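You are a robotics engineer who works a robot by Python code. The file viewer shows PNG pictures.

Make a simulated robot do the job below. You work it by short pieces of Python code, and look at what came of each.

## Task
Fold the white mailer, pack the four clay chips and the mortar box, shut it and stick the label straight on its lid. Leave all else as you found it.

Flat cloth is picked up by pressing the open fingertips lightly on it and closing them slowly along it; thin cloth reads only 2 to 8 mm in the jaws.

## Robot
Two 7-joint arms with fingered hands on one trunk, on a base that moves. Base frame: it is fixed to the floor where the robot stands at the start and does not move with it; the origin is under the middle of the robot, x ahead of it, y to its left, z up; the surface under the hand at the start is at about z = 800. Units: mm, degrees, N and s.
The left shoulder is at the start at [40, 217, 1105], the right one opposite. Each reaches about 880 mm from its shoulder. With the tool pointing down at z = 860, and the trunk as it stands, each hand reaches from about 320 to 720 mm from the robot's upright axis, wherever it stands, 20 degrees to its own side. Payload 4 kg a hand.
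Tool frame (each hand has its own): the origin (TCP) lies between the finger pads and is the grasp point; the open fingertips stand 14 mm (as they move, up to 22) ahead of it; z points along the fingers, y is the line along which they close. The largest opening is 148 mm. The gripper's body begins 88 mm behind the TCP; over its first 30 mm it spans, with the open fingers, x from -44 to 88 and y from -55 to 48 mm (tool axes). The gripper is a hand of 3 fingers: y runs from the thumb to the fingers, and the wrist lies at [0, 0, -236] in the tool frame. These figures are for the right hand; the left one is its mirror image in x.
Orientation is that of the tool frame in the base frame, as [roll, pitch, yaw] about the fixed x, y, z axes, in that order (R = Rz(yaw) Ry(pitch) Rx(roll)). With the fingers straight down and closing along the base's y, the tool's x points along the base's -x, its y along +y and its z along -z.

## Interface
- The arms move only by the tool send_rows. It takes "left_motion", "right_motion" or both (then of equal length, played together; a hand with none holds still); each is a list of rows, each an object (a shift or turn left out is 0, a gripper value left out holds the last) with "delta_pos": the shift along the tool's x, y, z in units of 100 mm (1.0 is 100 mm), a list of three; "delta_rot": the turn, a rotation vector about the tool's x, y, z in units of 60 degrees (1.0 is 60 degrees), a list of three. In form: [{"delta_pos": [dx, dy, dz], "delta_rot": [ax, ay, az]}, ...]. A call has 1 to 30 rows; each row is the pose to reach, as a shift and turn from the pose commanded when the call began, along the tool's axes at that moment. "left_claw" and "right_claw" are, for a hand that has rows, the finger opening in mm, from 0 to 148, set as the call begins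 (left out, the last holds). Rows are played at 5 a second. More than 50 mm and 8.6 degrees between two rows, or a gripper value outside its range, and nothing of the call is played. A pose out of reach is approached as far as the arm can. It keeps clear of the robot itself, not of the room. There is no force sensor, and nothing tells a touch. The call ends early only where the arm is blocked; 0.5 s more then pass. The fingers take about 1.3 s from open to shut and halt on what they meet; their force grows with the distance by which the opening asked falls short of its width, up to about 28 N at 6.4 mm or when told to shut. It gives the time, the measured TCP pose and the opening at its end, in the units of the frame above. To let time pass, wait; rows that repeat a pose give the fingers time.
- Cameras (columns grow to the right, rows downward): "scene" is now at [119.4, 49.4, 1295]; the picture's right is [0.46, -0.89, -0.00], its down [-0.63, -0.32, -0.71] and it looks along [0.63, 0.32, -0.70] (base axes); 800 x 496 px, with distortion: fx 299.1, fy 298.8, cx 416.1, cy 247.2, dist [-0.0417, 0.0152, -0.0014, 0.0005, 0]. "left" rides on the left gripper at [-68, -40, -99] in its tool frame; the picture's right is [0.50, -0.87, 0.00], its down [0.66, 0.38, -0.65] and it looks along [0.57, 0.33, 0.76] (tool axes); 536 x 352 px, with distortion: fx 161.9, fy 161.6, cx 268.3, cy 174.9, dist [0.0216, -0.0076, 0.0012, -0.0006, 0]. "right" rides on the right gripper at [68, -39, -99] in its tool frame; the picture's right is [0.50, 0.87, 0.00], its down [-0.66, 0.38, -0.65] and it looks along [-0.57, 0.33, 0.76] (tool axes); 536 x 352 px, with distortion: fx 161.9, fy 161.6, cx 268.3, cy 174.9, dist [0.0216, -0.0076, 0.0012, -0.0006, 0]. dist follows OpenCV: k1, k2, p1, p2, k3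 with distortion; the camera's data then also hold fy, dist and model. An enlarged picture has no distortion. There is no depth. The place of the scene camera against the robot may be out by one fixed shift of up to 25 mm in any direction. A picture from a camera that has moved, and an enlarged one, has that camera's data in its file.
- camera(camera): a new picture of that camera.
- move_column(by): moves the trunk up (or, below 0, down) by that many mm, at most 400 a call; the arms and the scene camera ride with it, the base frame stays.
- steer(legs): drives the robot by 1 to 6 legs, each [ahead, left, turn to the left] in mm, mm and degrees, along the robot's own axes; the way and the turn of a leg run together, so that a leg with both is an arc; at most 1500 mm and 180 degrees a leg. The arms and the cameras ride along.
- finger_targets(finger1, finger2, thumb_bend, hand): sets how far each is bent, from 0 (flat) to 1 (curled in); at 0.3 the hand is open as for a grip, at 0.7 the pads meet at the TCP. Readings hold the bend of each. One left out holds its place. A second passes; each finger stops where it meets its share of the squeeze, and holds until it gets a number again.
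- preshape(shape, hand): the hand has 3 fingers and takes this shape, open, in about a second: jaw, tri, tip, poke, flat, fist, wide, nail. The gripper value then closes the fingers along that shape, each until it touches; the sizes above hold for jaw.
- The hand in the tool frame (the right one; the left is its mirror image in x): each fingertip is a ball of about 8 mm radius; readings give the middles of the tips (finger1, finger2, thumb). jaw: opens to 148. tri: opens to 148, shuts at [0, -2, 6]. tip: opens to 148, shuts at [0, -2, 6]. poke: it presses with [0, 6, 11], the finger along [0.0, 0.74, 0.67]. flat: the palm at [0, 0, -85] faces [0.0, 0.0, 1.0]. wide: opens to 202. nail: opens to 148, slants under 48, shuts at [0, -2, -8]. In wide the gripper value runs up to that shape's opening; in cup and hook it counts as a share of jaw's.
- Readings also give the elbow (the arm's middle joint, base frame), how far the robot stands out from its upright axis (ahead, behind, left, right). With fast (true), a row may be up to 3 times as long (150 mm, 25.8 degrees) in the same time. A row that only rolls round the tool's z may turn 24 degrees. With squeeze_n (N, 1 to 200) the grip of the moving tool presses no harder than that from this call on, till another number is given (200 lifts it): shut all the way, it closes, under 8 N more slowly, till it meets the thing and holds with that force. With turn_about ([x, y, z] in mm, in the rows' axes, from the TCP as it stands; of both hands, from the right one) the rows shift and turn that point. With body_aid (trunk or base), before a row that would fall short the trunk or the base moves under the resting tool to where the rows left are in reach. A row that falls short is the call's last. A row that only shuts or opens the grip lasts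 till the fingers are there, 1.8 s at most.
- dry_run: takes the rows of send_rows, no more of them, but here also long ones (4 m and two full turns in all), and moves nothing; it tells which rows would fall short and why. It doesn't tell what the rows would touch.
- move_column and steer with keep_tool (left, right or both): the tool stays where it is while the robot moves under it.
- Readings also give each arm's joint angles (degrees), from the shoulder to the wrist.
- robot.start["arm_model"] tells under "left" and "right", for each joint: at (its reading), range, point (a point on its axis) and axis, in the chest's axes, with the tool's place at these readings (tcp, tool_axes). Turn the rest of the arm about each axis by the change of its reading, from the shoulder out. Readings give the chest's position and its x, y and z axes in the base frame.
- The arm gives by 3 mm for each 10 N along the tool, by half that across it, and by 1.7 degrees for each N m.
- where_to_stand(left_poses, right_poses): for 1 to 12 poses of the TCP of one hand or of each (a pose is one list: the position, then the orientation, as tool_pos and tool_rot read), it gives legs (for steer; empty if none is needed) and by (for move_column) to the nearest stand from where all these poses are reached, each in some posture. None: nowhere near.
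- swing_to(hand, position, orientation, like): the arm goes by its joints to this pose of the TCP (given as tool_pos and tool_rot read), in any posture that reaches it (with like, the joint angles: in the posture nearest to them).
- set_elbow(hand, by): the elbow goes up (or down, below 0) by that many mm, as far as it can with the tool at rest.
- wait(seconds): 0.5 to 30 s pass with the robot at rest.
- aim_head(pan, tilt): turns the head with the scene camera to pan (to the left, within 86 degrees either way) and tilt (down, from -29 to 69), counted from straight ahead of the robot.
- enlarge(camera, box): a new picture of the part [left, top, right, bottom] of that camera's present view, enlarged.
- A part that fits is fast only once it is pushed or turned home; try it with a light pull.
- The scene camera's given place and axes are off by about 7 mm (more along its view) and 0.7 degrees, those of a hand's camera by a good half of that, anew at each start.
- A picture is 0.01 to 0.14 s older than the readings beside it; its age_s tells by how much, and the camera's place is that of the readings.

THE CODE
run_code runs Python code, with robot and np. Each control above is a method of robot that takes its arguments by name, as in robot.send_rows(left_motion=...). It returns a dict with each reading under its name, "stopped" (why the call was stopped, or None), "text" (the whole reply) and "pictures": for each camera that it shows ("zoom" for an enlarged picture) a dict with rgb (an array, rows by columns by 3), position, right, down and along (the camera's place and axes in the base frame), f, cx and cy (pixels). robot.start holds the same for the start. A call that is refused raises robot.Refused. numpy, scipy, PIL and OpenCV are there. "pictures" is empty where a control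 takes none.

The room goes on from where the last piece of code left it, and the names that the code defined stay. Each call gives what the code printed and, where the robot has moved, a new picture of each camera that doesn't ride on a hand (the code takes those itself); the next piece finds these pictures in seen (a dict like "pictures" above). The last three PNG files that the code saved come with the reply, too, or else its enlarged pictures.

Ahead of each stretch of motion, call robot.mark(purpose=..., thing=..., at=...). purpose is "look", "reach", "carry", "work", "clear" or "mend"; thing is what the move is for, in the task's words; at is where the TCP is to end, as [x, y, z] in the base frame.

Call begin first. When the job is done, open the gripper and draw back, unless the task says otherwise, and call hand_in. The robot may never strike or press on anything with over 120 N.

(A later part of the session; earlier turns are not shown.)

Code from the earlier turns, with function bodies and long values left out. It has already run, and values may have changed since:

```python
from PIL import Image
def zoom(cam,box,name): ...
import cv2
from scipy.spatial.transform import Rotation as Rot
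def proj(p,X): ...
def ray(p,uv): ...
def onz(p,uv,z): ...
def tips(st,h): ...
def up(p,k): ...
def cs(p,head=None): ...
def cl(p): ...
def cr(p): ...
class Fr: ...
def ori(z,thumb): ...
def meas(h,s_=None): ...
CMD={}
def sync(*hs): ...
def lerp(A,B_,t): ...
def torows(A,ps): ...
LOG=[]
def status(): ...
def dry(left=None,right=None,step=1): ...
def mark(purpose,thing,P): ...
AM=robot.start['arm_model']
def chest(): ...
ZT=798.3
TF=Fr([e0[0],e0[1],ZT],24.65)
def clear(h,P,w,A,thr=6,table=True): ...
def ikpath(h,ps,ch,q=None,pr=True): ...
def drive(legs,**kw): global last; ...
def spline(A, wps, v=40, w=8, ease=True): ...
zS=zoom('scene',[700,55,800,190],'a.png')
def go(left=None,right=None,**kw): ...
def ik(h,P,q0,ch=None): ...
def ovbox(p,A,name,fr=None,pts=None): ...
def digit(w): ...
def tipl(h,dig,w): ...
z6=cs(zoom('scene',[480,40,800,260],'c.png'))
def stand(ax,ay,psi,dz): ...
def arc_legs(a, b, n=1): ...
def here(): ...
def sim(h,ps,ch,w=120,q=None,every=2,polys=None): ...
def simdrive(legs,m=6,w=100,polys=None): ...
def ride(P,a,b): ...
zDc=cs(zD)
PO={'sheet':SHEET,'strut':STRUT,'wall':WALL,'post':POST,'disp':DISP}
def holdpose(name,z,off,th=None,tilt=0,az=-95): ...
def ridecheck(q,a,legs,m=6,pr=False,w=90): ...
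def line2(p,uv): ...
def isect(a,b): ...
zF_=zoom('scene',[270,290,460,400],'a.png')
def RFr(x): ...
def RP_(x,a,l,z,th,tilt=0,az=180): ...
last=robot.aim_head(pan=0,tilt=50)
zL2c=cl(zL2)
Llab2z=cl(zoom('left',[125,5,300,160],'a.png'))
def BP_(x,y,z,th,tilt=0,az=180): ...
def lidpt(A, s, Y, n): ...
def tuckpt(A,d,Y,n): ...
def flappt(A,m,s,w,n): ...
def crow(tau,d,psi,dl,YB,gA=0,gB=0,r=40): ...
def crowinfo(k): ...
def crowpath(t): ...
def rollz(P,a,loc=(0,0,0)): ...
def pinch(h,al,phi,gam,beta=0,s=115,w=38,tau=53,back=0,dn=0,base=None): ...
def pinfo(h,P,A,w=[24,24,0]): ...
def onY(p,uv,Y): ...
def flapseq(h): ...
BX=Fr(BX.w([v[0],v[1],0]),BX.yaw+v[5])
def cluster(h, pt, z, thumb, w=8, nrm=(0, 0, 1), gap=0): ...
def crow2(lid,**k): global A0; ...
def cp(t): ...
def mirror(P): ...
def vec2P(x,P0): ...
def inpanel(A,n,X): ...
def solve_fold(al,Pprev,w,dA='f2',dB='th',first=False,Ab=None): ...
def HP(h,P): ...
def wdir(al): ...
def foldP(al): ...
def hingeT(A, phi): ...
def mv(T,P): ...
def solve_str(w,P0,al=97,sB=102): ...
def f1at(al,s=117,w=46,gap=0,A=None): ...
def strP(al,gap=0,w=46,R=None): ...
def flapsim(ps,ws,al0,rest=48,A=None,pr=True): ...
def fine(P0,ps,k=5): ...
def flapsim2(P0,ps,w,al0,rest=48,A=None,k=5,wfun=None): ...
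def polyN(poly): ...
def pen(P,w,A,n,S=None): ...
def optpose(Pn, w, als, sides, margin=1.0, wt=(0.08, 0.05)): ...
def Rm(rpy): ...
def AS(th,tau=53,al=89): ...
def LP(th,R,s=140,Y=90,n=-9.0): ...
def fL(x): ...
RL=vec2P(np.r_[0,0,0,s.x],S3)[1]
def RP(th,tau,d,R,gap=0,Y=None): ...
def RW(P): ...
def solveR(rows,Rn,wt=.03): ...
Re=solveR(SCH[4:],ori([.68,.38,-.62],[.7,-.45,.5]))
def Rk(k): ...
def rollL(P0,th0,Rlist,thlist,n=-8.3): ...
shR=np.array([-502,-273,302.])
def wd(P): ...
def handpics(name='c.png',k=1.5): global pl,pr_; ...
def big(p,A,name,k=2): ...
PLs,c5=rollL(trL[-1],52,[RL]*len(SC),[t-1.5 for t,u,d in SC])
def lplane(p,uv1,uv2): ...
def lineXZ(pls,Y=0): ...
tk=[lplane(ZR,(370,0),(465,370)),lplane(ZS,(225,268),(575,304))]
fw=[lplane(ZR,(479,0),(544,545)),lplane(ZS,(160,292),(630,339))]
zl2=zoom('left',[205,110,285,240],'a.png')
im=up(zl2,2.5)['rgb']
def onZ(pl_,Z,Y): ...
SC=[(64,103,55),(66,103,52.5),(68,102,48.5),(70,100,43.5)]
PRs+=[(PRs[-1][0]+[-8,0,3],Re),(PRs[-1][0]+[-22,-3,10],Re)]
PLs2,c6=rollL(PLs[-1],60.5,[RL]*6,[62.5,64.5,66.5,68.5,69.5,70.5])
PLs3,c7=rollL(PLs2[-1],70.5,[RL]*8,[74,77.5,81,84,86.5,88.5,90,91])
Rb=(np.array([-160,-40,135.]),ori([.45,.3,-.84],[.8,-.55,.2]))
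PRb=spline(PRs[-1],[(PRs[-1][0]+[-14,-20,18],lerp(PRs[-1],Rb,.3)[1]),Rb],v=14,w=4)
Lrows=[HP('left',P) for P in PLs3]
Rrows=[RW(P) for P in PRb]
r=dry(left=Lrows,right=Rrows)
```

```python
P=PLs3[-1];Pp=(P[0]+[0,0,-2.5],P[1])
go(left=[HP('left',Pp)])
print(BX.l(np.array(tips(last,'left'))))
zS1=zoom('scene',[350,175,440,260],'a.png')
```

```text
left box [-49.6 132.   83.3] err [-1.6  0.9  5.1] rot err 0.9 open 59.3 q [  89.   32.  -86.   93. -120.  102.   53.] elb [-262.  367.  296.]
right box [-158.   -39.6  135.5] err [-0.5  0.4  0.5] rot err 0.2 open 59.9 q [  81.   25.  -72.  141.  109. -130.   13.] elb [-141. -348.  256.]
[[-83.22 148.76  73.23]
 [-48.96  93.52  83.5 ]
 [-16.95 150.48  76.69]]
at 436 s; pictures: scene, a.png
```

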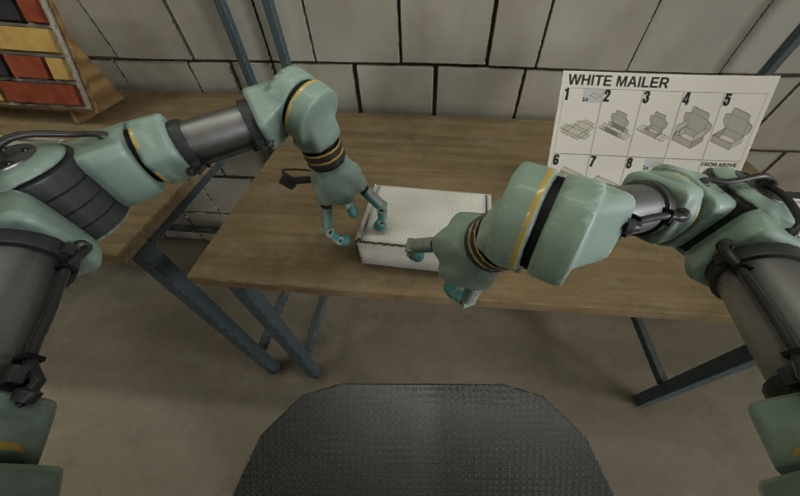

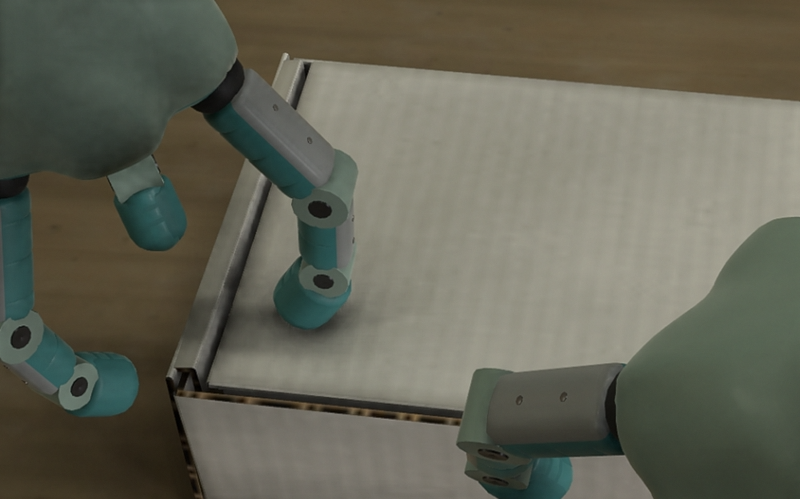

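```python
up_=[(Pp[0]+[0,0,5],Pp[1]),(Pp[0]+[0,0,12],Pp[1]),(Pp[0]+[-2,3,26],Pp[1]),(Pp[0]+[-8,10,48],Pp[1])]
mark('clear','lid of the mailer',HP('left',up_[-1]))
go(left=[HP('left',P) for P in up_])
zS2=zoom('scene',[350,175,440,260],'a.png')
zl=zoom('left',[150,40,400,250],'b.png');zr=zoom('right',[130,0,400,230],'c.png')
Image.fromarray(up(zl,2)['rgb']).save('b.png');big(cr(zr),AS(90,87,89),'c.png')
```

```text
left box [-56.2 141.7 124.5] err [-0.2  0.7 -1.7] rot err 0.2 open 59.9 q [  94.   33.  -86.   94. -118.  106.   51.] elb [-268.  374.  327.]
right box [-157.5  -39.7  136. ] err [0.  0.3 1. ] rot err 0.2 open 59.9 q [  81.   25.  -72.  141.  109. -130.   14.] elb [-145. -349.  256.]
at 437 s; pictures: scene, a.png, b.png, c.png
```

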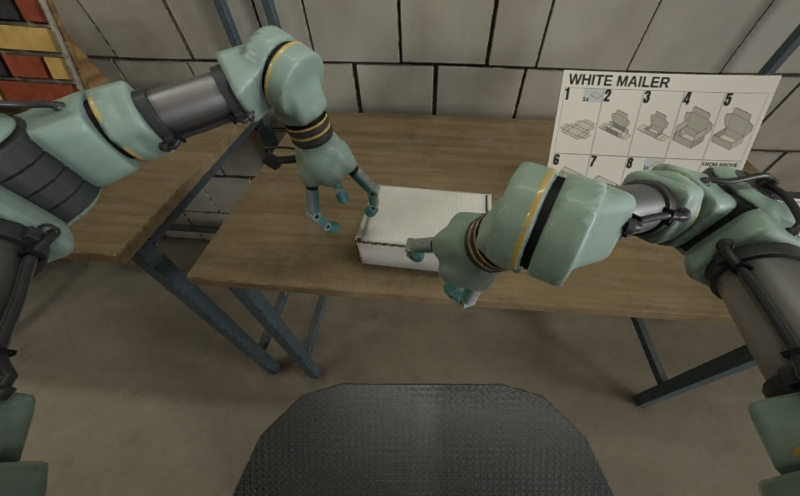

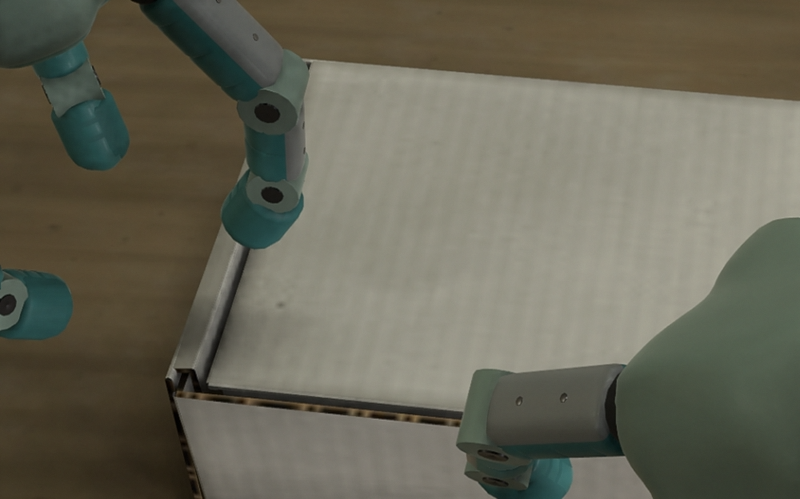

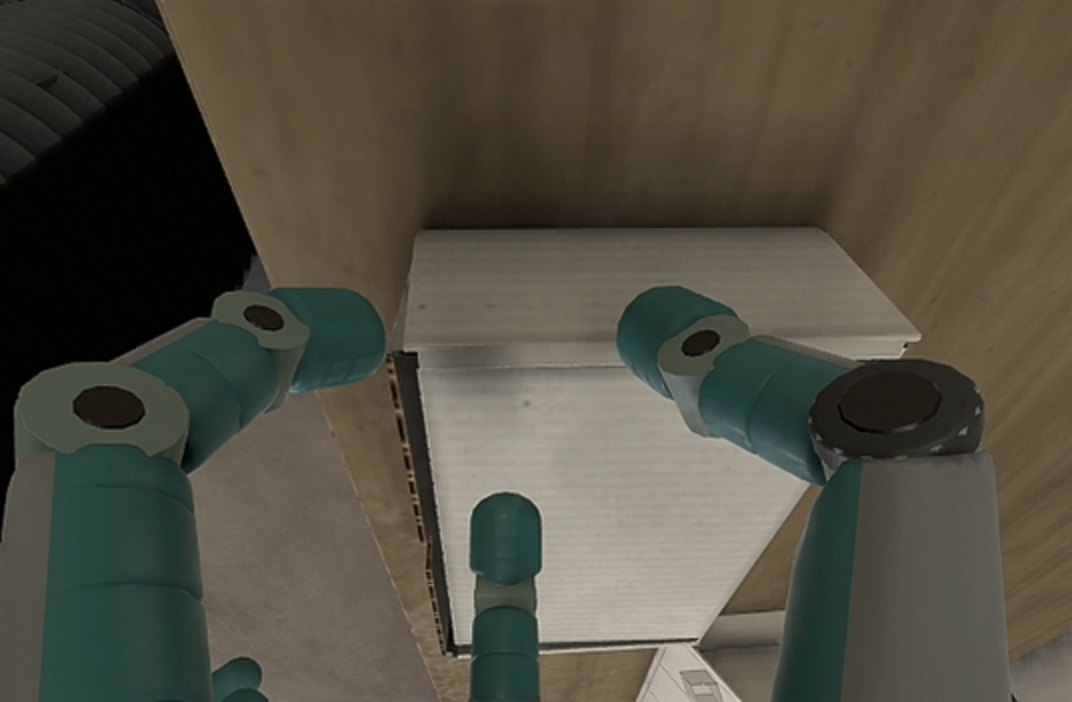

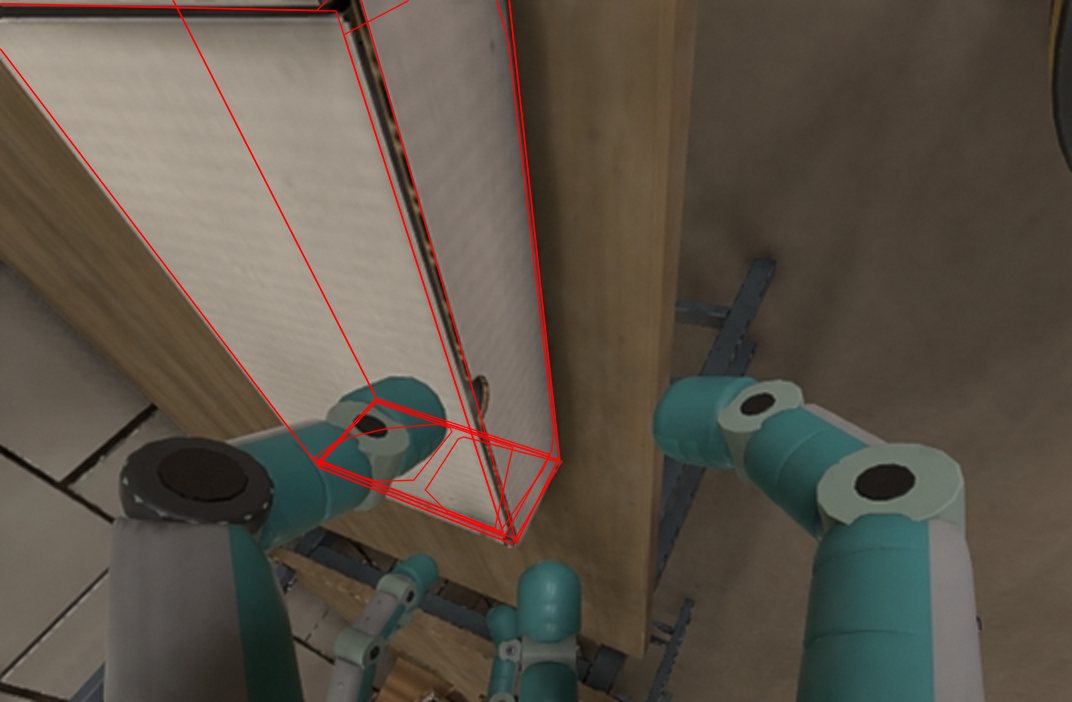

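```python
for n in ('Llab2','Llab2z','Lg_label','zL2c','Slab','zF_','zDc','zS','z6'):
    p=globals().get(n)
    print(n,None if p is None else (p['rgb'].shape,TF.l(p['position']).round(),round(p['f'])))
def tile(ps,name,h=480):
    ims=[cv2.resize(p['rgb'],(int(p['rgb'].shape[1]*h/p['rgb'].shape[0]),h),interpolation=cv2.INTER_CUBIC) for p in ps]
    Image.fromarray(np.hstack(ims)).save(name)
tile([Llab2z,zL2c],'a.png');tile([zF_,zDc],'b.png');tile([zS,z6],'c.png')
```

```text
Llab2 ((352, 536, 3), array([ 228., -932.,  237.]), 162)
Llab2z ((351, 536, 3), array([ 228., -932.,  237.]), 370)
Lg_label ((352, 536, 3), array([ 379., -964.,  226.]), 162)
zL2c ((351, 536, 3), array([ 379., -964.,  226.]), 351)
Slab ((499, 800, 3), array([  100., -1302.,   481.]), 1342)
zF_ ((499, 800, 3), array([  382., -1261.,   498.]), 1236)
zDc ((499, 800, 3), array([  223., -1390.,   510.]), 1275)
zS ((499, 800, 3), array([-350.,   -0.,  481.]), 1074)
z6 ((499, 800, 3), array([-283., -212.,  491.]), 660)
at 437 s; pictures: a.png, b.png, c.png
```

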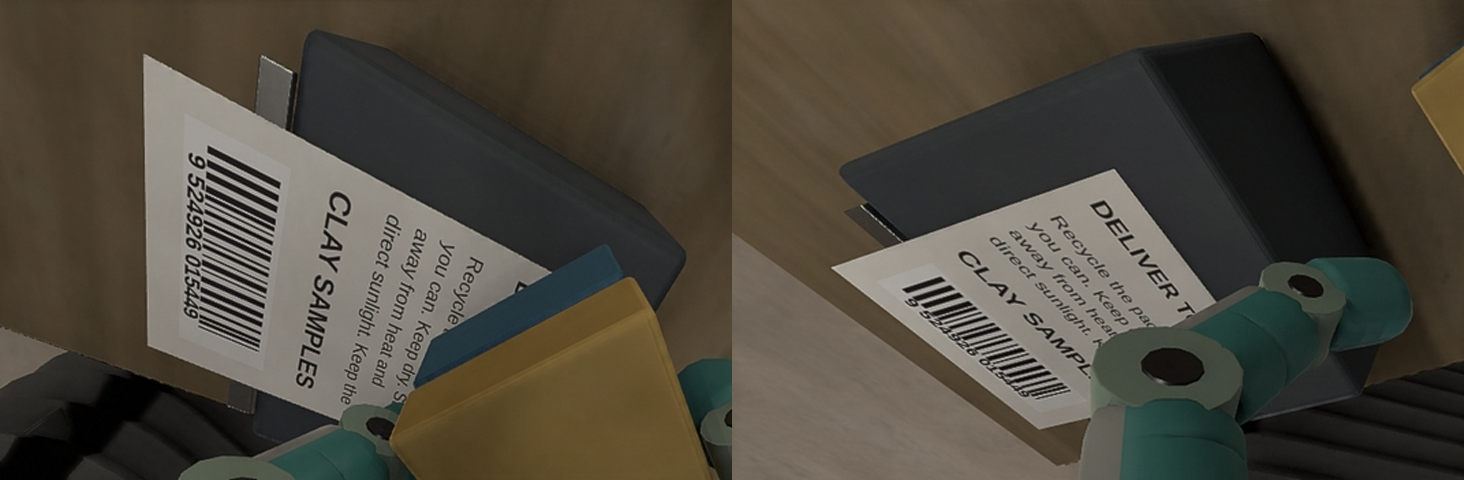

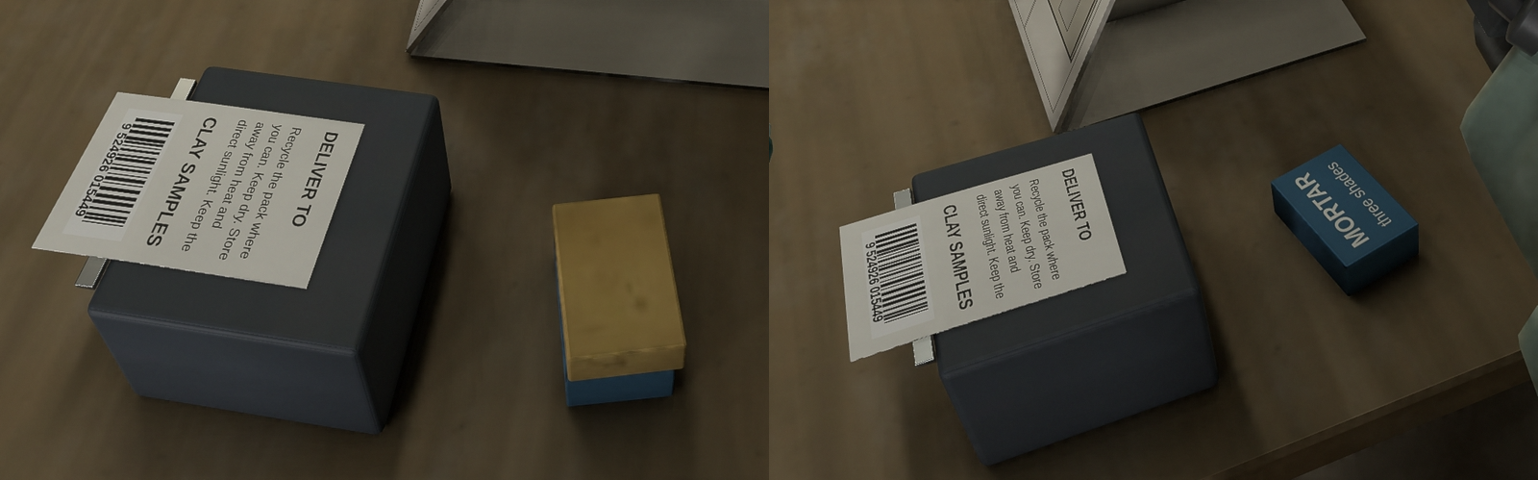

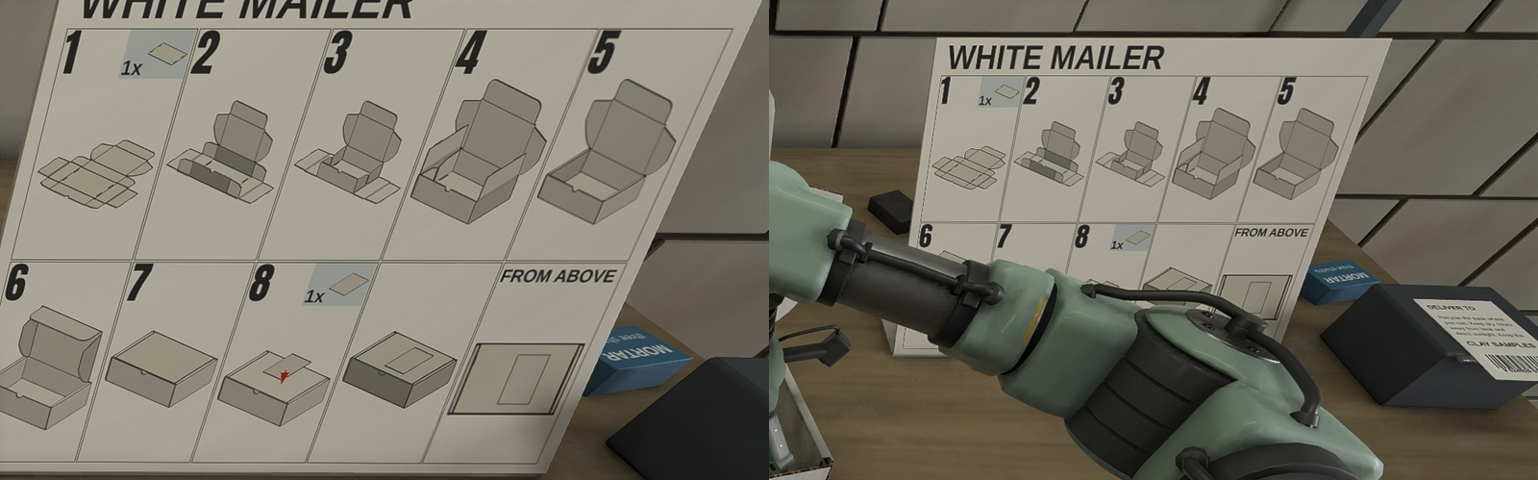

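```python
k1=480/351;k2=480/499
a=lambda u,v:(Llab2z,((u+.5)/k1-.5,(v+.5)/k1-.5));b=lambda u,v:(zL2c,((u-732+.5)/k1-.5,(v+.5)/k1-.5))
c=lambda u,v:(zF_,((u+.5)/k2-.5,(v+.5)/k2-.5));d=lambda u,v:(zDc,((u-769+.5)/k2-.5,(v+.5)/k2-.5))
OBS={'FL':[a(144,54),b(832,267),c(118,92),d(839,225)],'FR':[a(148,345),b(1038,429),c(32,247),d(851,361)],'BL':[b(1115,169),c(364,125),d(1091,153)],'BR':[c(306,289),d(1126,272)],
 'lipFL':[a(260,55),b(845,212),c(181,78),d(894,191)],'lipBL':[a(294,70),b(862,206),c(194,80),d(909,188)],'lipFR':[a(228,405),c(75,285),d(915,364)]}
def tri2(obs):
    A=np.zeros((3,3));bb=np.zeros(3)
    for p,uv in obs:
        v=ray(p,uv)[0];M=np.eye(3)-np.outer(v,v);A+=M;bb+=M@p['position']
    X=np.linalg.solve(A,bb);res=[np.linalg.norm(np.cross(ray(p,uv)[0],X-p['position'])) for p,uv in obs];return X,np.round(res,1)
LB={}
for k,o in OBS.items():
    X,res=tri2(o);LB[k]=TF.l(X);print(k,LB[k].round(1),res)
# sheet top view
q=np.float32([(476,344),(585,344),(553,415),(446,413)])/k2
H=cv2.getPerspectiveTransform(q,np.float32([(60,60),(60+253*3,60),(60+253*3,60+168*3),(60,60+168*3)]))
Image.fromarray(cv2.warpPerspective(zS['rgb'],H,(880,630),flags=cv2.INTER_CUBIC)).save('a.png')
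```

```text
FL [ 136.2 -964.1   70.4] [ 3.9  2.1 10.  10.8]
FR [  134.6 -1041.3    72.1] [ 4.1  2.   8.7 10.2]
BL [ 247.7 -966.8   68.7] [ 2.3 10.1 10.7]
BR [  247.1 -1054.5    87.6] [9.1 9.1]
lipFL [ 161.2 -953.    70.2] [ 4.2  2.3 10.2 10.7]
lipBL [ 167.8 -953.1   69.6] [ 5.2  2.  10.1 10.5]
lipFR [  159.1 -1055.     73.5] [ 5.   8.6 10.9]
at 437 s; pictures: a.png
```

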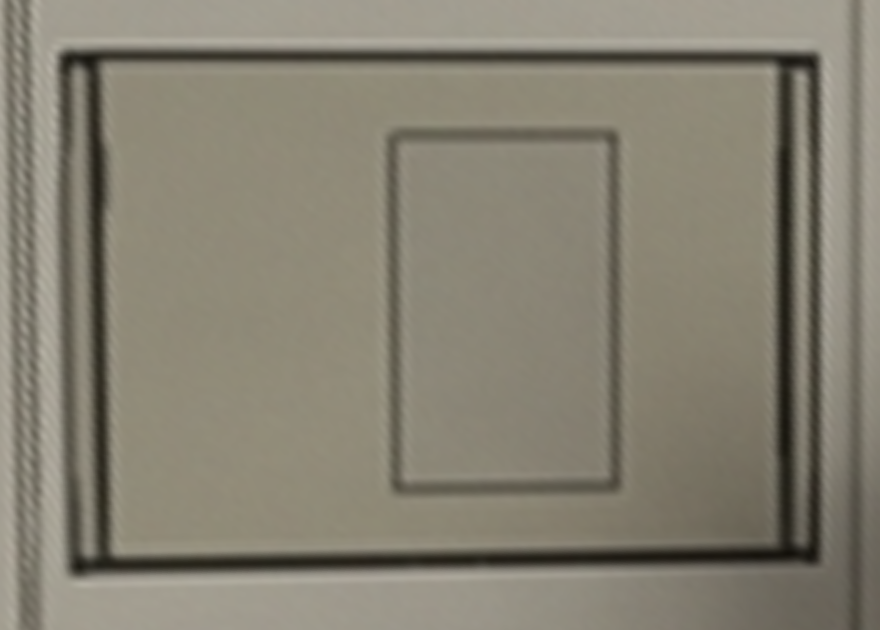

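```python
Sbox0=cs(zoom('scene',[340,170,520,290],'c.png'))
mark('look','label on its dispenser',CMD['right'])
r=robot.aim_head(pan=-28,tilt=45);last=r;LOG.append(r['text'])
S=robot.camera(camera='scene')['pictures']['scene']
uv=proj(cs(S),TF.w(np.array([[135,-971,84],[135,-1045,84],[246,-971,84],[246,-1045,84.]])));print(uv)
u0,v0=uv.mean(0)
Sd=cs(zoom('scene',[int(u0-67),int(v0-42),int(u0+67),int(v0+42)],'a.png'))
```

```text
[[601.05 178.48]
 [621.   172.84]
 [570.37 159.08]
 [589.53 154.4 ]]
at 439 s; pictures: scene, c.png, a.png
```

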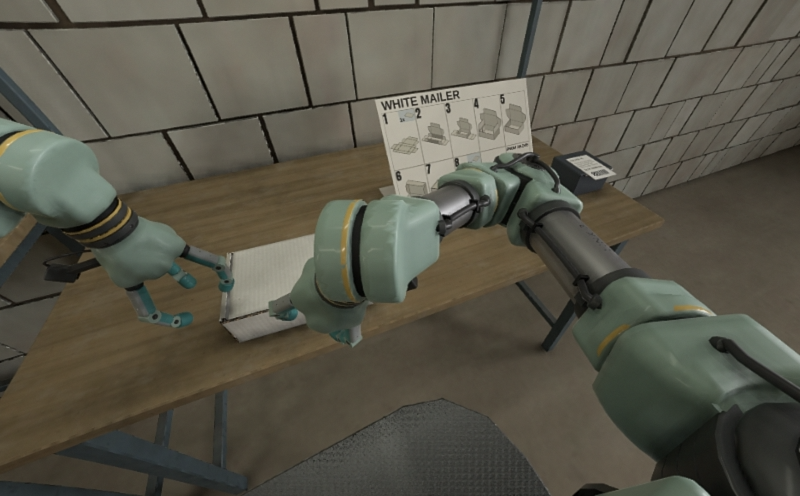

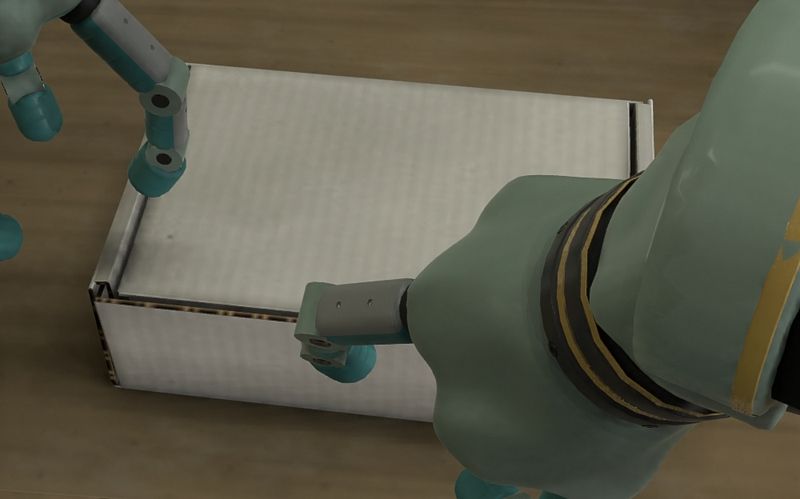

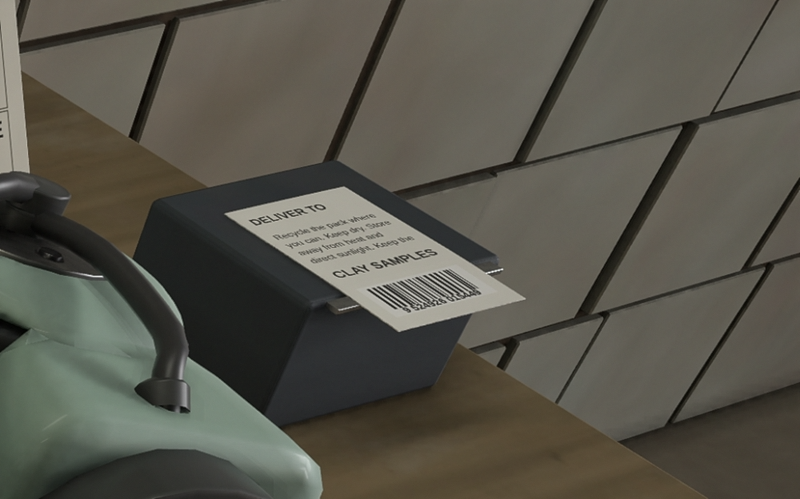

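```python
e=lambda u,v:(Sd,(u,v))
OB2={'FL':[a(144,54),b(832,267),e(398,332)],'FR':[a(148,345),b(1038,429),e(525,298)],'BL':[b(1115,169),e(224,213)],'lipFL':[a(260,55),b(845,212),e(338,312)]}
for k,o in OB2.items():
    X,res=tri2(o);X2,res2=tri2(o[:2]);print(k,TF.l(X).round(1),res,'| first two',TF.l(X2).round(1),res2)
for Z in (78,81,84):
    Q=np.array([TF.l(onz(Sd,uv,ZT+Z)).ravel() for uv in ((398,332),(525,298),(346,187),(224,213))]);print(Z,Q[:,:2].round(1).tolist(),np.linalg.norm(Q-np.roll(Q,-1,0),axis=1).round(1))
print('foot',TF.l(onz(Sd,(432,387),ZT)))
for w in (0,6,20,30,40,60): print(w,np.round(digit(w),1).tolist())
```

```text
FL [ 143.9 -962.9   76.5] [0.3 1.2 1. ] | first two [ 143.5 -962.7   75.6] [0.7 0.7]
FR [  141.6 -1038.     77.2] [0.3 1.4 1.6] | first two [  141.8 -1037.5    76.6] [0.7 0.7]
BL [ 257.7 -966.4   78.5] [0.9 0.9] | first two [ 257.7 -966.4   78.5] [0.9 0.9]
lipFL [ 168.  -952.1   76.1] [0.4 1.1 0.7] | first two [ 167.8 -951.9   75.4] [0.7 0.7]
78 [[142.6, -962.1], [141.3, -1039.5], [255.0, -1045.2], [258.4, -968.6]] [ 77.4 113.8  76.7 116. ]
81 [[139.5, -957.1], [138.2, -1033.9], [251.1, -1039.6], [254.5, -963.5]] [ 76.8 113.   76.1 115.2]
84 [[136.3, -952.1], [135.1, -1028.4], [247.2, -1034.0], [250.5, -958.5]] [ 76.3 112.2  75.6 114.4]
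foot [[  177.47 -1066.79     0.  ]]
0 [[36.0, -91.0], [39.0, -38.0], [20.0, -10.0], [7.0, 6.0]]
6 [[36.0, -91.0], [41.9, -38.6], [23.3, -10.1], [10.1, 6.0]]
20 [[36.0, -90.9], [48.0, -39.8], [30.7, -10.3], [17.4, 6.0]]
30 [[36.0, -90.9], [51.9, -40.7], [35.7, -10.5], [22.5, 6.0]]
40 [[36.0, -90.9], [55.4, -41.5], [40.5, -10.8], [27.7, 6.0]]
60 [[36.0, -90.9], [61.0, -43.0], [49.3, -11.4], [37.9, 6.0]]
at 439 s; pictures: none, as the robot has not moved
```

```python
LL,LW=114.,76.
LF=Fr(TF.w([142.7,-1000.5,77]),TF.yaw-1.8)   # label frame: origin mid front edge, x toward its back edge
def grip_in_label(az,xg=11):
    z=np.array([np.cos(np.radians(az)),np.sin(np.radians(az)),0]);R=ori(z,[0,0,1]);return (np.array([xg,0,0])-6*z+[0,0,-2.8],R)
def labelpose(al,X=0,Y=-21.3,h=0):
    # label frame in box frame: back edge on the lid, front raised by al
    R=Rot.from_euler('y',al,degrees=True).as_matrix();back=np.array([1.5+LL/2+X,Y,74+h]);return (back-R@[LL,0,0],R)
def comp(A,B): return (A[0]+A[1]@B[0],A[1]@B[1])
q0=np.array(last['right_joint angles']);ch=chest()
for az in (0,-10,-15,-20,-30):
    G=grip_in_label(az);Pg=LF.W(G);Pp_=BX.W(comp(labelpose(17.5),G))
    pre=(Pg[0]-60*Pg[1][:,2],Pg[1])
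    ps=spline(CMD['right'],[(TF.w([-20,-600,160]),lerp(CMD['right'],Pg,.6)[1]),pre,Pg],v=40,w=8)
    print('az',az,'wrist dist',np.linalg.norm(BX.l(Pg[0]-236*Pg[1][:,2])-shR).round(),np.linalg.norm(BX.l(Pp_[0]-236*Pp_[1][:,2])-shR).round())
    q=ikpath('right',ps,ch)
    q2=ikpath('right',spline(Pg,[(Pg[0]+[0,0,60],Pg[1]),(Pp_[0]+[0,0,60],Pp_[1]),Pp_]),ch,q)
```

```text
az 0 wrist dist 668.0 364.0
    0 [  86.   30.  -75.  144.  109. -126.   11.] 6.6 elbow [-150. -384.  285.]
    5 [ 119.   76. -110.  144.   92.  -81.  -57.] 71.6 elbow [-345. -603.  350.]
    11 [  87.  118. -106.  137.   13.  -31.  -79.] 0.0 elbow [-594. -629.  301.]
    16 [ 120.  119. -130.   91.   -9.   17. -100.] 0.0 elbow [-575. -620.  207.]
    21 [ 170.  122. -147.   63.  -60.   32.  -84.] 72.7 elbow [-461. -591.  121.]
    0 [ 170.  118. -147.   63.  -60.   32.  -81.] 62.5 elbow [-456. -601.  140.]
    5 [ 170.  126. -147.   95. -114.   31.  -27.] 1.6 elbow [-467. -578.   99.]
    11 [ 170.  145. -147.  133. -150.   57.  -10.] 66.4 elbow [-493. -501.   13.]
    17 [ 170.  147. -147.  144. -133.   68.  -19.] 204.3 elbow [-497. -489.    4.]
    22 [ 170.  147. -147.  144. -125.   78.  -24.] 312.3 elbow [-497. -489.    4.]
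az -10 wrist dist 636.0 397.0
    0 [  86.   29.  -75.  144.  110. -128.   12.] 5.5 elbow [-149. -381.  284.]
    5 [ 118.   68. -107.  144.   98.  -92.  -43.] 72.3 elbow [-307. -578.  371.]
    6 [ 120.   82. -110.  144.   91.  -84.  -61.] 74.5 elbow [-375. -618.  333.]
    11 [  88.  114. -107.  143.   18.  -49.  -71.] 0.0 elbow [-575. -633.  296.]
    16 [ 121.  121. -131.  101.  -18.   -3.  -83.] 0.0 elbow [-585. -616.  199.]
    21 [ 170.  124. -147.   67.  -69.   22.  -71.] 63.6 elbow [-464. -585.  111.]
    0 [ 170.  120. -147.   68.  -71.   22.  -66.] 53.1 elbow [-459. -595.  129.]
    5 [ 170.  129. -147.  103. -146.   34.    0.] 11.0 elbow [-471. -567.   82.]
    11 [ 170.  147. -147.  136. -159.   60.   -7.] 85.0 elbow [-497. -489.    4.]
    17 [ 170.  147. -147.  144. -137.   68.  -18.] 224.6 elbow [-497. -489.    4.]
    22 [ 170.  147. -147.  144. -127.   78.  -22.] 330.4 elbow [-497. -489.    4.]
az -15 wrist dist 622.0 415.0
    0 [  86.   29.  -75.  144.  110. -128.   13.] 5.0 elbow [-149. -379.  284.]
    5 [ 117.   64. -105.  144.  101.  -98.  -35.] 71.7 elbow [-289. -564.  378.]
    6 [ 120.   77. -109.  144.   94.  -91.  -52.] 75.6 elbow [-350. -606.  348.]
    11 [  90.  113. -107.  144.   20.  -56.  -69.] 5.7 elbow [-564. -635.  293.]
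    16 [ 118.  119. -132.  105.  -21.  -14.  -72.] 0.0 elbow [-583. -619.  209.]
    21 [ 170.  125. -147.   70.  -78.   18.  -60.] 61.6 elbow [-465. -582.  105.]
    0 [ 170.  121. -147.   71.  -83.   18.  -52.] 51.1 elbow [-460. -593.  124.]
    5 [ 170.  130. -147.  105. -157.   37.    8.] 18.9 elbow [-473. -562.   76.]
    11 [ 170.  147. -147.  138. -163.   63.   -5.] 95.5 elbow [-497. -489.    4.]
    17 [ 170.  147. -147.  144. -138.   68.  -17.] 235.4 elbow [-497. -489.    4.]
    22 [ 170.  147. -147.  144. -129.   78.  -22.] 340.1 elbow [-497. -489.    4.]
az -20 wrist dist 610.0 435.0
    0 [  86.   29.  -75.  144.  110. -129.   14.] 4.4 elbow [-149. -378.  284.]
    5 [ 115.   61. -103.  144.  104. -104.  -28.] 70.6 elbow [-272. -550.  382.]
    7 [ 120.   85. -110.  144.   88.  -90.  -60.] 76.0 elbow [-392. -624.  322.]
    11 [  91.  111. -108.  144.   23.  -60.  -67.] 14.5 elbow [-553. -637.  291.]
    16 [ 112.  116. -131.  109.  -22.  -27.  -60.] 0.0 elbow [-572. -627.  232.]
    21 [ 170.  126. -147.   72.  -94.   15.  -43.] 61.5 elbow [-467. -579.  100.]
    0 [ 170.  122. -147.   73. -102.   15.  -33.] 51.3 elbow [-462. -590.  118.]
    5 [ 170.  131. -147.  107. -164.   40.   12.] 28.1 elbow [-474. -559.   72.]
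    11 [ 170.  147. -147.  137. -164.   62.   -5.] 106.9 elbow [-497. -489.    4.]
    17 [ 170.  147. -147.  144. -140.   68.  -16.] 246.7 elbow [-497. -489.    4.]
    22 [ 170.  147. -147.  144. -130.   78.  -21.] 350.2 elbow [-497. -489.    4.]
az -30 wrist dist 591.0 475.0
    0 [  86.   29.  -75.  144.  111. -130.   15.] 3.4 elbow [-148. -376.  284.]
    5 [ 110.   55.  -97.  144.  112. -117.  -13.] 66.5 elbow [-240. -522.  377.]
    7 [ 117.   73. -107.  144.   98. -108.  -36.] 76.2 elbow [-327. -593.  356.]
    11 [  93.  106. -108.  144.   31.  -73.  -62.] 31.1 elbow [-518. -640.  288.]
    16 [  94.  105. -126.  115.  -13.  -56.  -43.] 0.0 elbow [-520. -640.  278.]
    21 [  83.   74. -138.   60.  -30.  -55.    6.] 0.0 elbow [-336. -600.  264.]
    0 [  92.   79. -137.   66.  -32.  -49.   -4.] 0.0 elbow [-361. -613.  283.]
    5 [ 105.   86. -132.  110.    4.  -74.  -46.] 0.0 elbow [-398. -627.  294.]
    11 [  87.   59. -112.  134.   56. -146.  -14.] 0.0 elbow [-247. -539.  279.]
    12 [  67.   53.  -86.  134.   64. -164.  -15.] 0.0 elbow [-239. -515.  209.]
    17 [  39.    5.  -51.  122.   20. -164.  -67.] 0.0 elbow [-256. -251.   28.]
    22 [  37.  -12.  -58.   97.   11. -159.  -60.] 0.0 elbow [-293. -140.   31.]
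at 439 s; pictures: none, as the robot has not moved
```

```python
print(here()); print(PO.keys())
```

```text
[-432.27 -219.16    4.75]
dict_keys(['sheet', 'strut', 'wall', 'post', 'disp'])
at 439 s; pictures: none, as the robot has not moved
```

```python
rgR=np.array(AM['right']['range']);rgL=np.array(AM['left']['range'])
def runik(h,ps,ch,q):
    em=0;mm=999;qs=[]
    rg=rgR if h=='right' else rgL
    for P in ps:
        qn,e=ik(h,P,q,ch);em=max(em,e);mm=min(mm,np.minimum(qn-rg[:,0],rg[:,1]-qn).min());qs.append(qn);q=qn
    qs=np.array(qs);return q,em,mm,np.abs(np.diff(qs,axis=0)).max(),np.abs(qs[:,5]).min()
def evalstand(st,az,pr=False):
    ch=stand(*st,chest()[0][2]-1103.1);R0=ride(CMD['right'],here(),st);L0=ride(CMD['left'],here(),st)
    G=grip_in_label(az);Pg=LF.W(G);Pp_=BX.W(comp(labelpose(17.5),G));pre=(Pg[0]-60*Pg[1][:,2],Pg[1])
    p1=spline(R0,[((R0[0]+pre[0])/2+TF.R@[40,0,30],lerp(R0,Pg,.5)[1]),pre,Pg])
    Rmid_=lerp(Pg,Pp_,.5)[1]
    p2=spline(Pg,[(Pg[0]+TF.R@[-30,0,50],Pg[1]),(Pp_[0]+[0,0,60],Pp_[1]),Pp_])
    q1,e1,m1,s1,w1=runik('right',p1,ch,np.array(last['right_joint angles']));q2,e2,m2,s2,w2=runik('right',p2,ch,q1)
    PL=BX.W(cluster('left',[50,-21,76],[.5,-.4,-.77],[.8,.5,.3]))
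    q3,e3,m3,s3,w3=runik('left',spline(L0,[PL]),ch,np.array(last['left_joint angles']))
    print(st,az,'R err',round(e1,1),round(e2,1),'margin',round(m1),round(m2),'step',round(s1),round(s2),'|q6|min',round(w1),round(w2),q1.round(),q2.round(),'L',round(e3,1),round(m3),q3.round())
for st in [(-520,-400,0),(-550,-420,0),(-550,-480,0),(-580,-450,0),(-550,-380,-15),(-550,-500,15),(-560,-330,-20)]:
    for az in (0,-10): evalstand(st,az)
```

```text
(-520, -400, 0) 0 R err 0.0 0.0 margin 4 0 step 19 13 |q6|min 4 2 [ 26.  48.  -7.  59. -50.  19. -94.] [  52.  -22.  -65.   71.    3. -103.  -79.] L 0.0 44 [  78.   34.  -70.   67. -115.   70.   32.]
(-520, -400, 0) -10 R err 0.0 10.3 margin 4 0 step 20 14 |q6|min 24 26 [ 38.  62. -51.  68. -63. -24. -30.] [  70.  -23.  -90.   62.   38. -119.  -49.] L 0.0 44 [  78.   34.  -70.   67. -115.   70.   32.]
(-550, -420, 0) 0 R err 0.0 0.1 margin 4 0 step 17 13 |q6|min 1 2 [  33.   47.  -15.   55.  -41.   16. -101.] [  71.  -23.  -89.   57.   29. -100.  -59.] L 0.0 45 [  80.   30.  -69.   53. -111.   71.   20.]
(-550, -420, 0) -10 R err 0.0 27.2 margin 5 0 step 20 23 |q6|min 20 24 [ 40.  56. -48.  64. -62. -20. -39.] [  71.  -23.  -90.   57.   33. -106.  -55.] L 0.0 45 [  80.   30.  -69.   53. -111.   71.   20.]
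(-550, -480, 0) 0 R err 0.0 38.4 margin 5 0 step 25 19 |q6|min 1 10 [ 29.  47. -20.  69. -62.   1. -68.] [ 71. -23. -90.  58.  26. -91. -62.] L 0.0 45 [  80.   33.  -69.   47. -106.   73.    9.]
(-550, -480, 0) -10 R err 0.0 65.1 margin 5 0 step 17 24 |q6|min 35 38 [ 45.  58. -62.  75. -39. -35. -48.] [ 71. -23. -90.  59.  29. -98. -59.] L 0.0 45 [  80.   33.  -69.   47. -106.   73.    9.]
(-580, -450, 0) 0 R err 0.0 25.1 margin 5 0 step 16 23 |q6|min 4 4 [  38.   44.  -20.   53.  -37.   13. -104.] [ 73. -23. -90.  52.  26. -87. -64.] L 0.0 28 [  83.   22.  -68.   30. -105.   74.    2.]
(-580, -450, 0) -10 R err 0.0 51.7 margin 5 0 step 19 13 |q6|min 21 26 [ 44.  51. -50.  61. -56. -21. -47.] [ 73. -23. -90.  53.  29. -94. -61.] L 0.0 28 [  83.   22.  -68.   30. -105.   74.    2.]
(-550, -380, -15) 0 R err 13.3 34.9 margin 6 0 step 25 25 |q6|min 5 1 [  66.   27.  -63.   11.   -2.   38. -132.] [ 68. -23. -90.  68.  21. -86. -69.] L 0.0 43 [  76.   53.  -70.   76. -114.   67.   39.]
(-550, -380, -15) -10 R err 0.0 61.3 margin 7 0 step 26 27 |q6|min 7 6 [  58.   24.  -26.   23.  -30.   22. -128.] [ 68. -23. -90.  69.  23. -93. -66.] L 0.0 43 [  76.   53.  -70.   76. -114.   67.   39.]
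(-550, -500, 15) 0 R err 4.9 0.0 margin 0 3 step 15 13 |q6|min 51 48 [  72.   81. -116.   83.  -47.  -54.   -4.] [  76.  -20.  -95.   48.   40. -103.  -50.] L 19.2 9 [  86.    3.  -68.   11. -101.   73.  -13.]
(-550, -500, 15) -10 R err 1.4 19.8 margin 0 0 step 12 14 |q6|min 59 59 [ 49.  80. -86.  89. -29. -59. -24.] [  74.  -23.  -90.   43.   38. -108.  -51.] L 19.2 9 [  86.    3.  -68.   11. -101.   73.  -13.]
(-560, -330, -20) 0 R err 56.7 38.6 margin 7 0 step 40 31 |q6|min 6 5 [  70.   23.  -77.   11.   10.   30. -129.] [ 68. -23. -90.  68.  20. -82. -72.] L 0.0 42 [  75.   55.  -70.   80. -118.   66.   47.]
(-560, -330, -20) -10 R err 41.8 52.5 margin 7 0 step 32 25 |q6|min 10 2 [  67.   19.  -44.   11.  -14.   22. -132.] [ 68. -23. -90.  69.  22. -90. -69.] L 0.0 42 [  75.   55.  -70.   80. -118.   66.   47.]
at 439 s; pictures: none, as the robot has not moved
```

```python
def paths(st,az):
    R0=ride(CMD['right'],here(),st)
    G=grip_in_label(az);Pg=LF.W(G);Pp_=BX.W(comp(labelpose(17.5),G));pre=(Pg[0]-50*Pg[1][:,2],Pg[1])
    p1=spline(R0,[((R0[0]+pre[0])/2+TF.R@[50,0,30],lerp(R0,Pg,.5)[1]),pre,Pg],v=50,w=12)
    p2=spline(Pg,[(Pg[0]+TF.R@[-20,10,55],Pg[1]),(Pp_[0]+[0,0,60],Pp_[1]),Pp_],v=80,w=12)
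    return p1,p2
for st in [(-500,-340,0),(-500,-380,8),(-520,-420,12),(-480,-330,5)]:
    for az in (0,-10):
        evalstand(st,az)
        p1,p2=paths(st,az);ps=[ride(P,st,here()) for P in p1+p2]
        idx=np.unique(np.linspace(0,len(ps)-1,min(len(ps),30)).round().astype(int))
        try:
            r=robot.dry_run(right_motion=torows(CMD['right'],[ps[i] for i in idx]));print('   ',len(p1),len(p2),r['text'].split('\n')[0][:260])
        except robot.Refused as ex: print('refused',ex)
```

```text
(-500, -340, 0) 0 R err 0.0 0.0 margin 3 9 step 29 26 |q6|min 22 23 [  48.   63.  -66.   45. -127.  -35.   48.] [  55.  -10.  -73.   89.   19. -118.  -67.] L 0.0 42 [  78.   31.  -72.   76. -122.   69.   45.]
    15 12 every row is in reach
(-500, -340, 0) -10 R err 0.0 0.0 margin 3 5 step 22 19 |q6|min 24 23 [ 41.  65. -58.  58. -90. -24.   3.] [  54.  -17.  -71.   78.   18. -126.  -63.] L 0.0 42 [  78.   31.  -72.   76. -122.   69.   45.]
    15 12 every row is in reach
(-500, -380, 8) 0 R err 2.9 0.0 margin 0 4 step 20 15 |q6|min 34 38 [  63.   78. -107.   64.  -75.  -48.   23.] [  66.   -6.  -85.   87.   39. -130.  -45.] L 0.0 44 [  79.   22.  -71.   64. -117.   70.   32.]
    15 12 every row is in reach
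(-500, -380, 8) -10 R err 0.8 0.0 margin 0 5 step 14 10 |q6|min 43 42 [ 43.  79. -78.  74. -55. -43.  -7.] [  58.  -14.  -74.   76.   28. -135.  -52.] L 0.0 44 [  79.   22.  -71.   64. -117.   70.   32.]
    15 12 every row is in reach
(-520, -420, 12) 0 R err 7.2 0.0 margin 0 5 step 22 17 |q6|min 32 36 [  92.   78. -146.   72.  -55.  -59.   18.] [  78.   -8.  -98.   78.   52. -124.  -35.] L 0.0 37 [  81.   14.  -70.   45. -110.   72.   15.]
    15 12 right hand would fall short: row 4 (row 4: joint 4 at its end (1 is at the shoulder); short by 50.0 mm and 6.0 degrees; another posture of the arm reaches the last pose; with body_aid the robot looks for a place from which the rows are in reach)
(-520, -420, 12) -10 R err 4.6 0.0 margin 0 0 step 13 11 |q6|min 55 50 [  72.   81. -117.   80.  -40.  -55.   -6.] [  71.  -15.  -89.   64.   48. -131.  -38.] L 0.0 37 [  81.   14.  -70.   45. -110.   72.   15.]
    15 12 right hand would fall short: row 26, 27 (row 26: the arm would meet the other arm; short by 30.0 mm and 1.0 degrees; the last pose is in reach with the trunk moved by 100.0 mm; with body_aid the robot looks for a place from which the rows are in reach)
(-480, -330, 5) 0 R err 1.2 0.0 margin 0 2 step 22 16 |q6|min 30 36 [ 53.  74. -92.  51. -95. -47.  40.] [  58.   -2.  -78.   98.   33. -133.  -53.] L 0.0 40 [  78.   25.  -72.   76. -124.   70.   46.]
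    16 12 every row is in reach
(-480, -330, 5) -10 R err 0.0 0.0 margin 0 3 step 16 12 |q6|min 38 37 [ 42.  76. -75.  64. -73. -38.   7.] [  53.  -10.  -71.   89.   26. -140.  -55.] L 0.0 40 [  78.   25.  -72.   76. -124.   70.   46.]
    16 12 every row is in reach
at 439 s; pictures: scene
```

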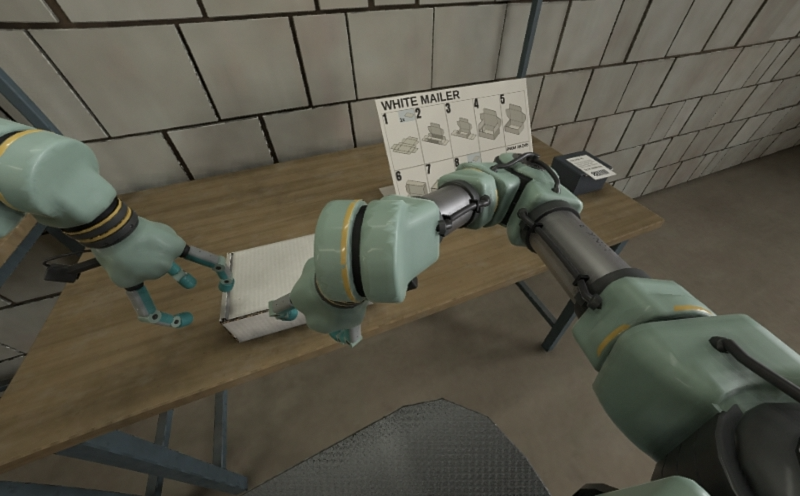

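```python
st=(-505,-355,0);AZ=-5
legs=arc_legs(here(),st,1);print(legs)
G=grip_in_label(AZ);Pg=LF.W(G)
simdrive(legs,w=60)
mark('reach','label',Pg)
drive(legs,keep_tool='left')
status()
pre=(Pg[0]-50*Pg[1][:,2],Pg[1]);R0=CMD['right']
p1=spline(R0,[((R0[0]+pre[0])/2+TF.R@[55,0,25],lerp(R0,Pg,.5)[1]),(pre[0]+TF.R@[-8,45,8],lerp(R0,Pg,.95)[1]),pre],v=45,w=7.5)
_=sim('right',p1,chest(),60,every=3)
r=dry(right=p1+[Pg])
```

```text
[[-78.31483271495128, -132.7485798485323, -4.75]]
{'table': ('', 432)}
t 442.5 robot [-500.8 -357.4    0. ] -0.15
left box [-54.7 142.6 123.7] err [ 1.3  1.6 -2.5] rot err 0.4 open 59.9 q [  97.   44.  -91.   72. -115.  106.   23.] elb [-340.  265.  334.]
right box [-220.9 -213.4  135.3] err [-3.8  4.3  0.3] rot err 0.2 open 59.9 q [  81.   25.  -72.  141.  109. -130.   14.] elb [-236. -523.  257.]
   0 [ -62. -431.  135.] [  77.   31.  -68.  139.  105. -131.    3.] 0.0 elb [-141. -736.  238.]
   3 [   2. -542.  134.] [  64.   45.  -56.  137.   88. -125.  -30.] 0.0 elb [-207. -813.  195.]
   6 [  50. -661.  131.] [ 51.  60. -48. 131.  61. -96. -64.] 0.0 elb [-293. -879.  191.]
   9 [  76. -786.  118.] [ 36.  74. -45. 119.  28. -57. -79.] 0.0 elb [-375. -918.  215.]
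   12 [  85. -911.   90.] [ 12.  74. -28.  96. -25. -25. -62.] 0.0 elb [-414. -920.  193.]
   14 [  98. -994.   74.] [ 10.  52.   4.  71. -49.  12. -87.] 0.0 elb [-395. -864.   88.]
right 15 maxerr 0.0 {'sheet': ('f2T', 155, 13), 'strut': ('thT', 260, 9), 'wall': ('f2T', 611, 14), 'post': ('thT', 551, 14), 'disp': ('f2T', 55, 14)}
every row is in reach
right fingertips at the last pose, as now bent (base frame): [[659.0, -382.0, 856.0], [639.0, -320.0, 856.0], [649.0, -351.0, 913.0]]
at 443 s; pictures: scene
```

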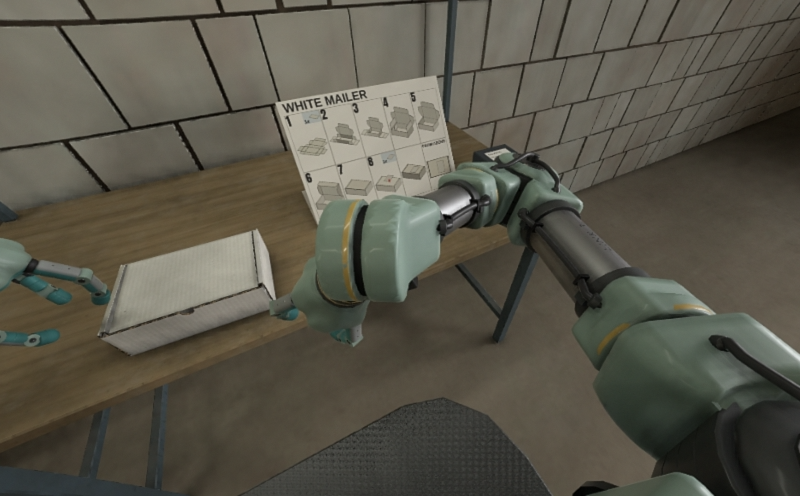

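```python
Sbox1=cs(zoom('scene',[85,215,295,365],'b.png'))
ovbox(Sbox1,AS(90,87,89),'b.png')
sync('left','right');R0=CMD['right']
p1=spline(R0,[((R0[0]+pre[0])/2+TF.R@[55,0,25],lerp(R0,Pg,.5)[1]),(pre[0]+TF.R@[-8,45,8],lerp(R0,Pg,.95)[1]),pre],v=45,w=7.5)
mark('reach','label',Pg)
go(right=p1,rc=40)
print(TF.L(meas('right'))[0])
pr_=robot.camera(camera='right')['pictures']['right']
Image.fromarray(up(pr_,2)['rgb']).save('a.png')
```

```text
left box [-55.2 141.2 125.6] err [-0.5 -1.4  1.9] rot err 0.3 open 59.9 q [  97.   44.  -91.   72. -115.  106.   23.] elb [-340.  265.  334.]
right box [   4.  -805.7   71.9] err [ 0.2 -2.3 -2.3] rot err 0.4 open 40.4 q [ 10.  52.   5.  71. -52.  13. -85.] elb [-499. -704.   88.]
[  98.14 -996.52   71.9 ]
at 446 s; pictures: scene, b.png, a.png
```

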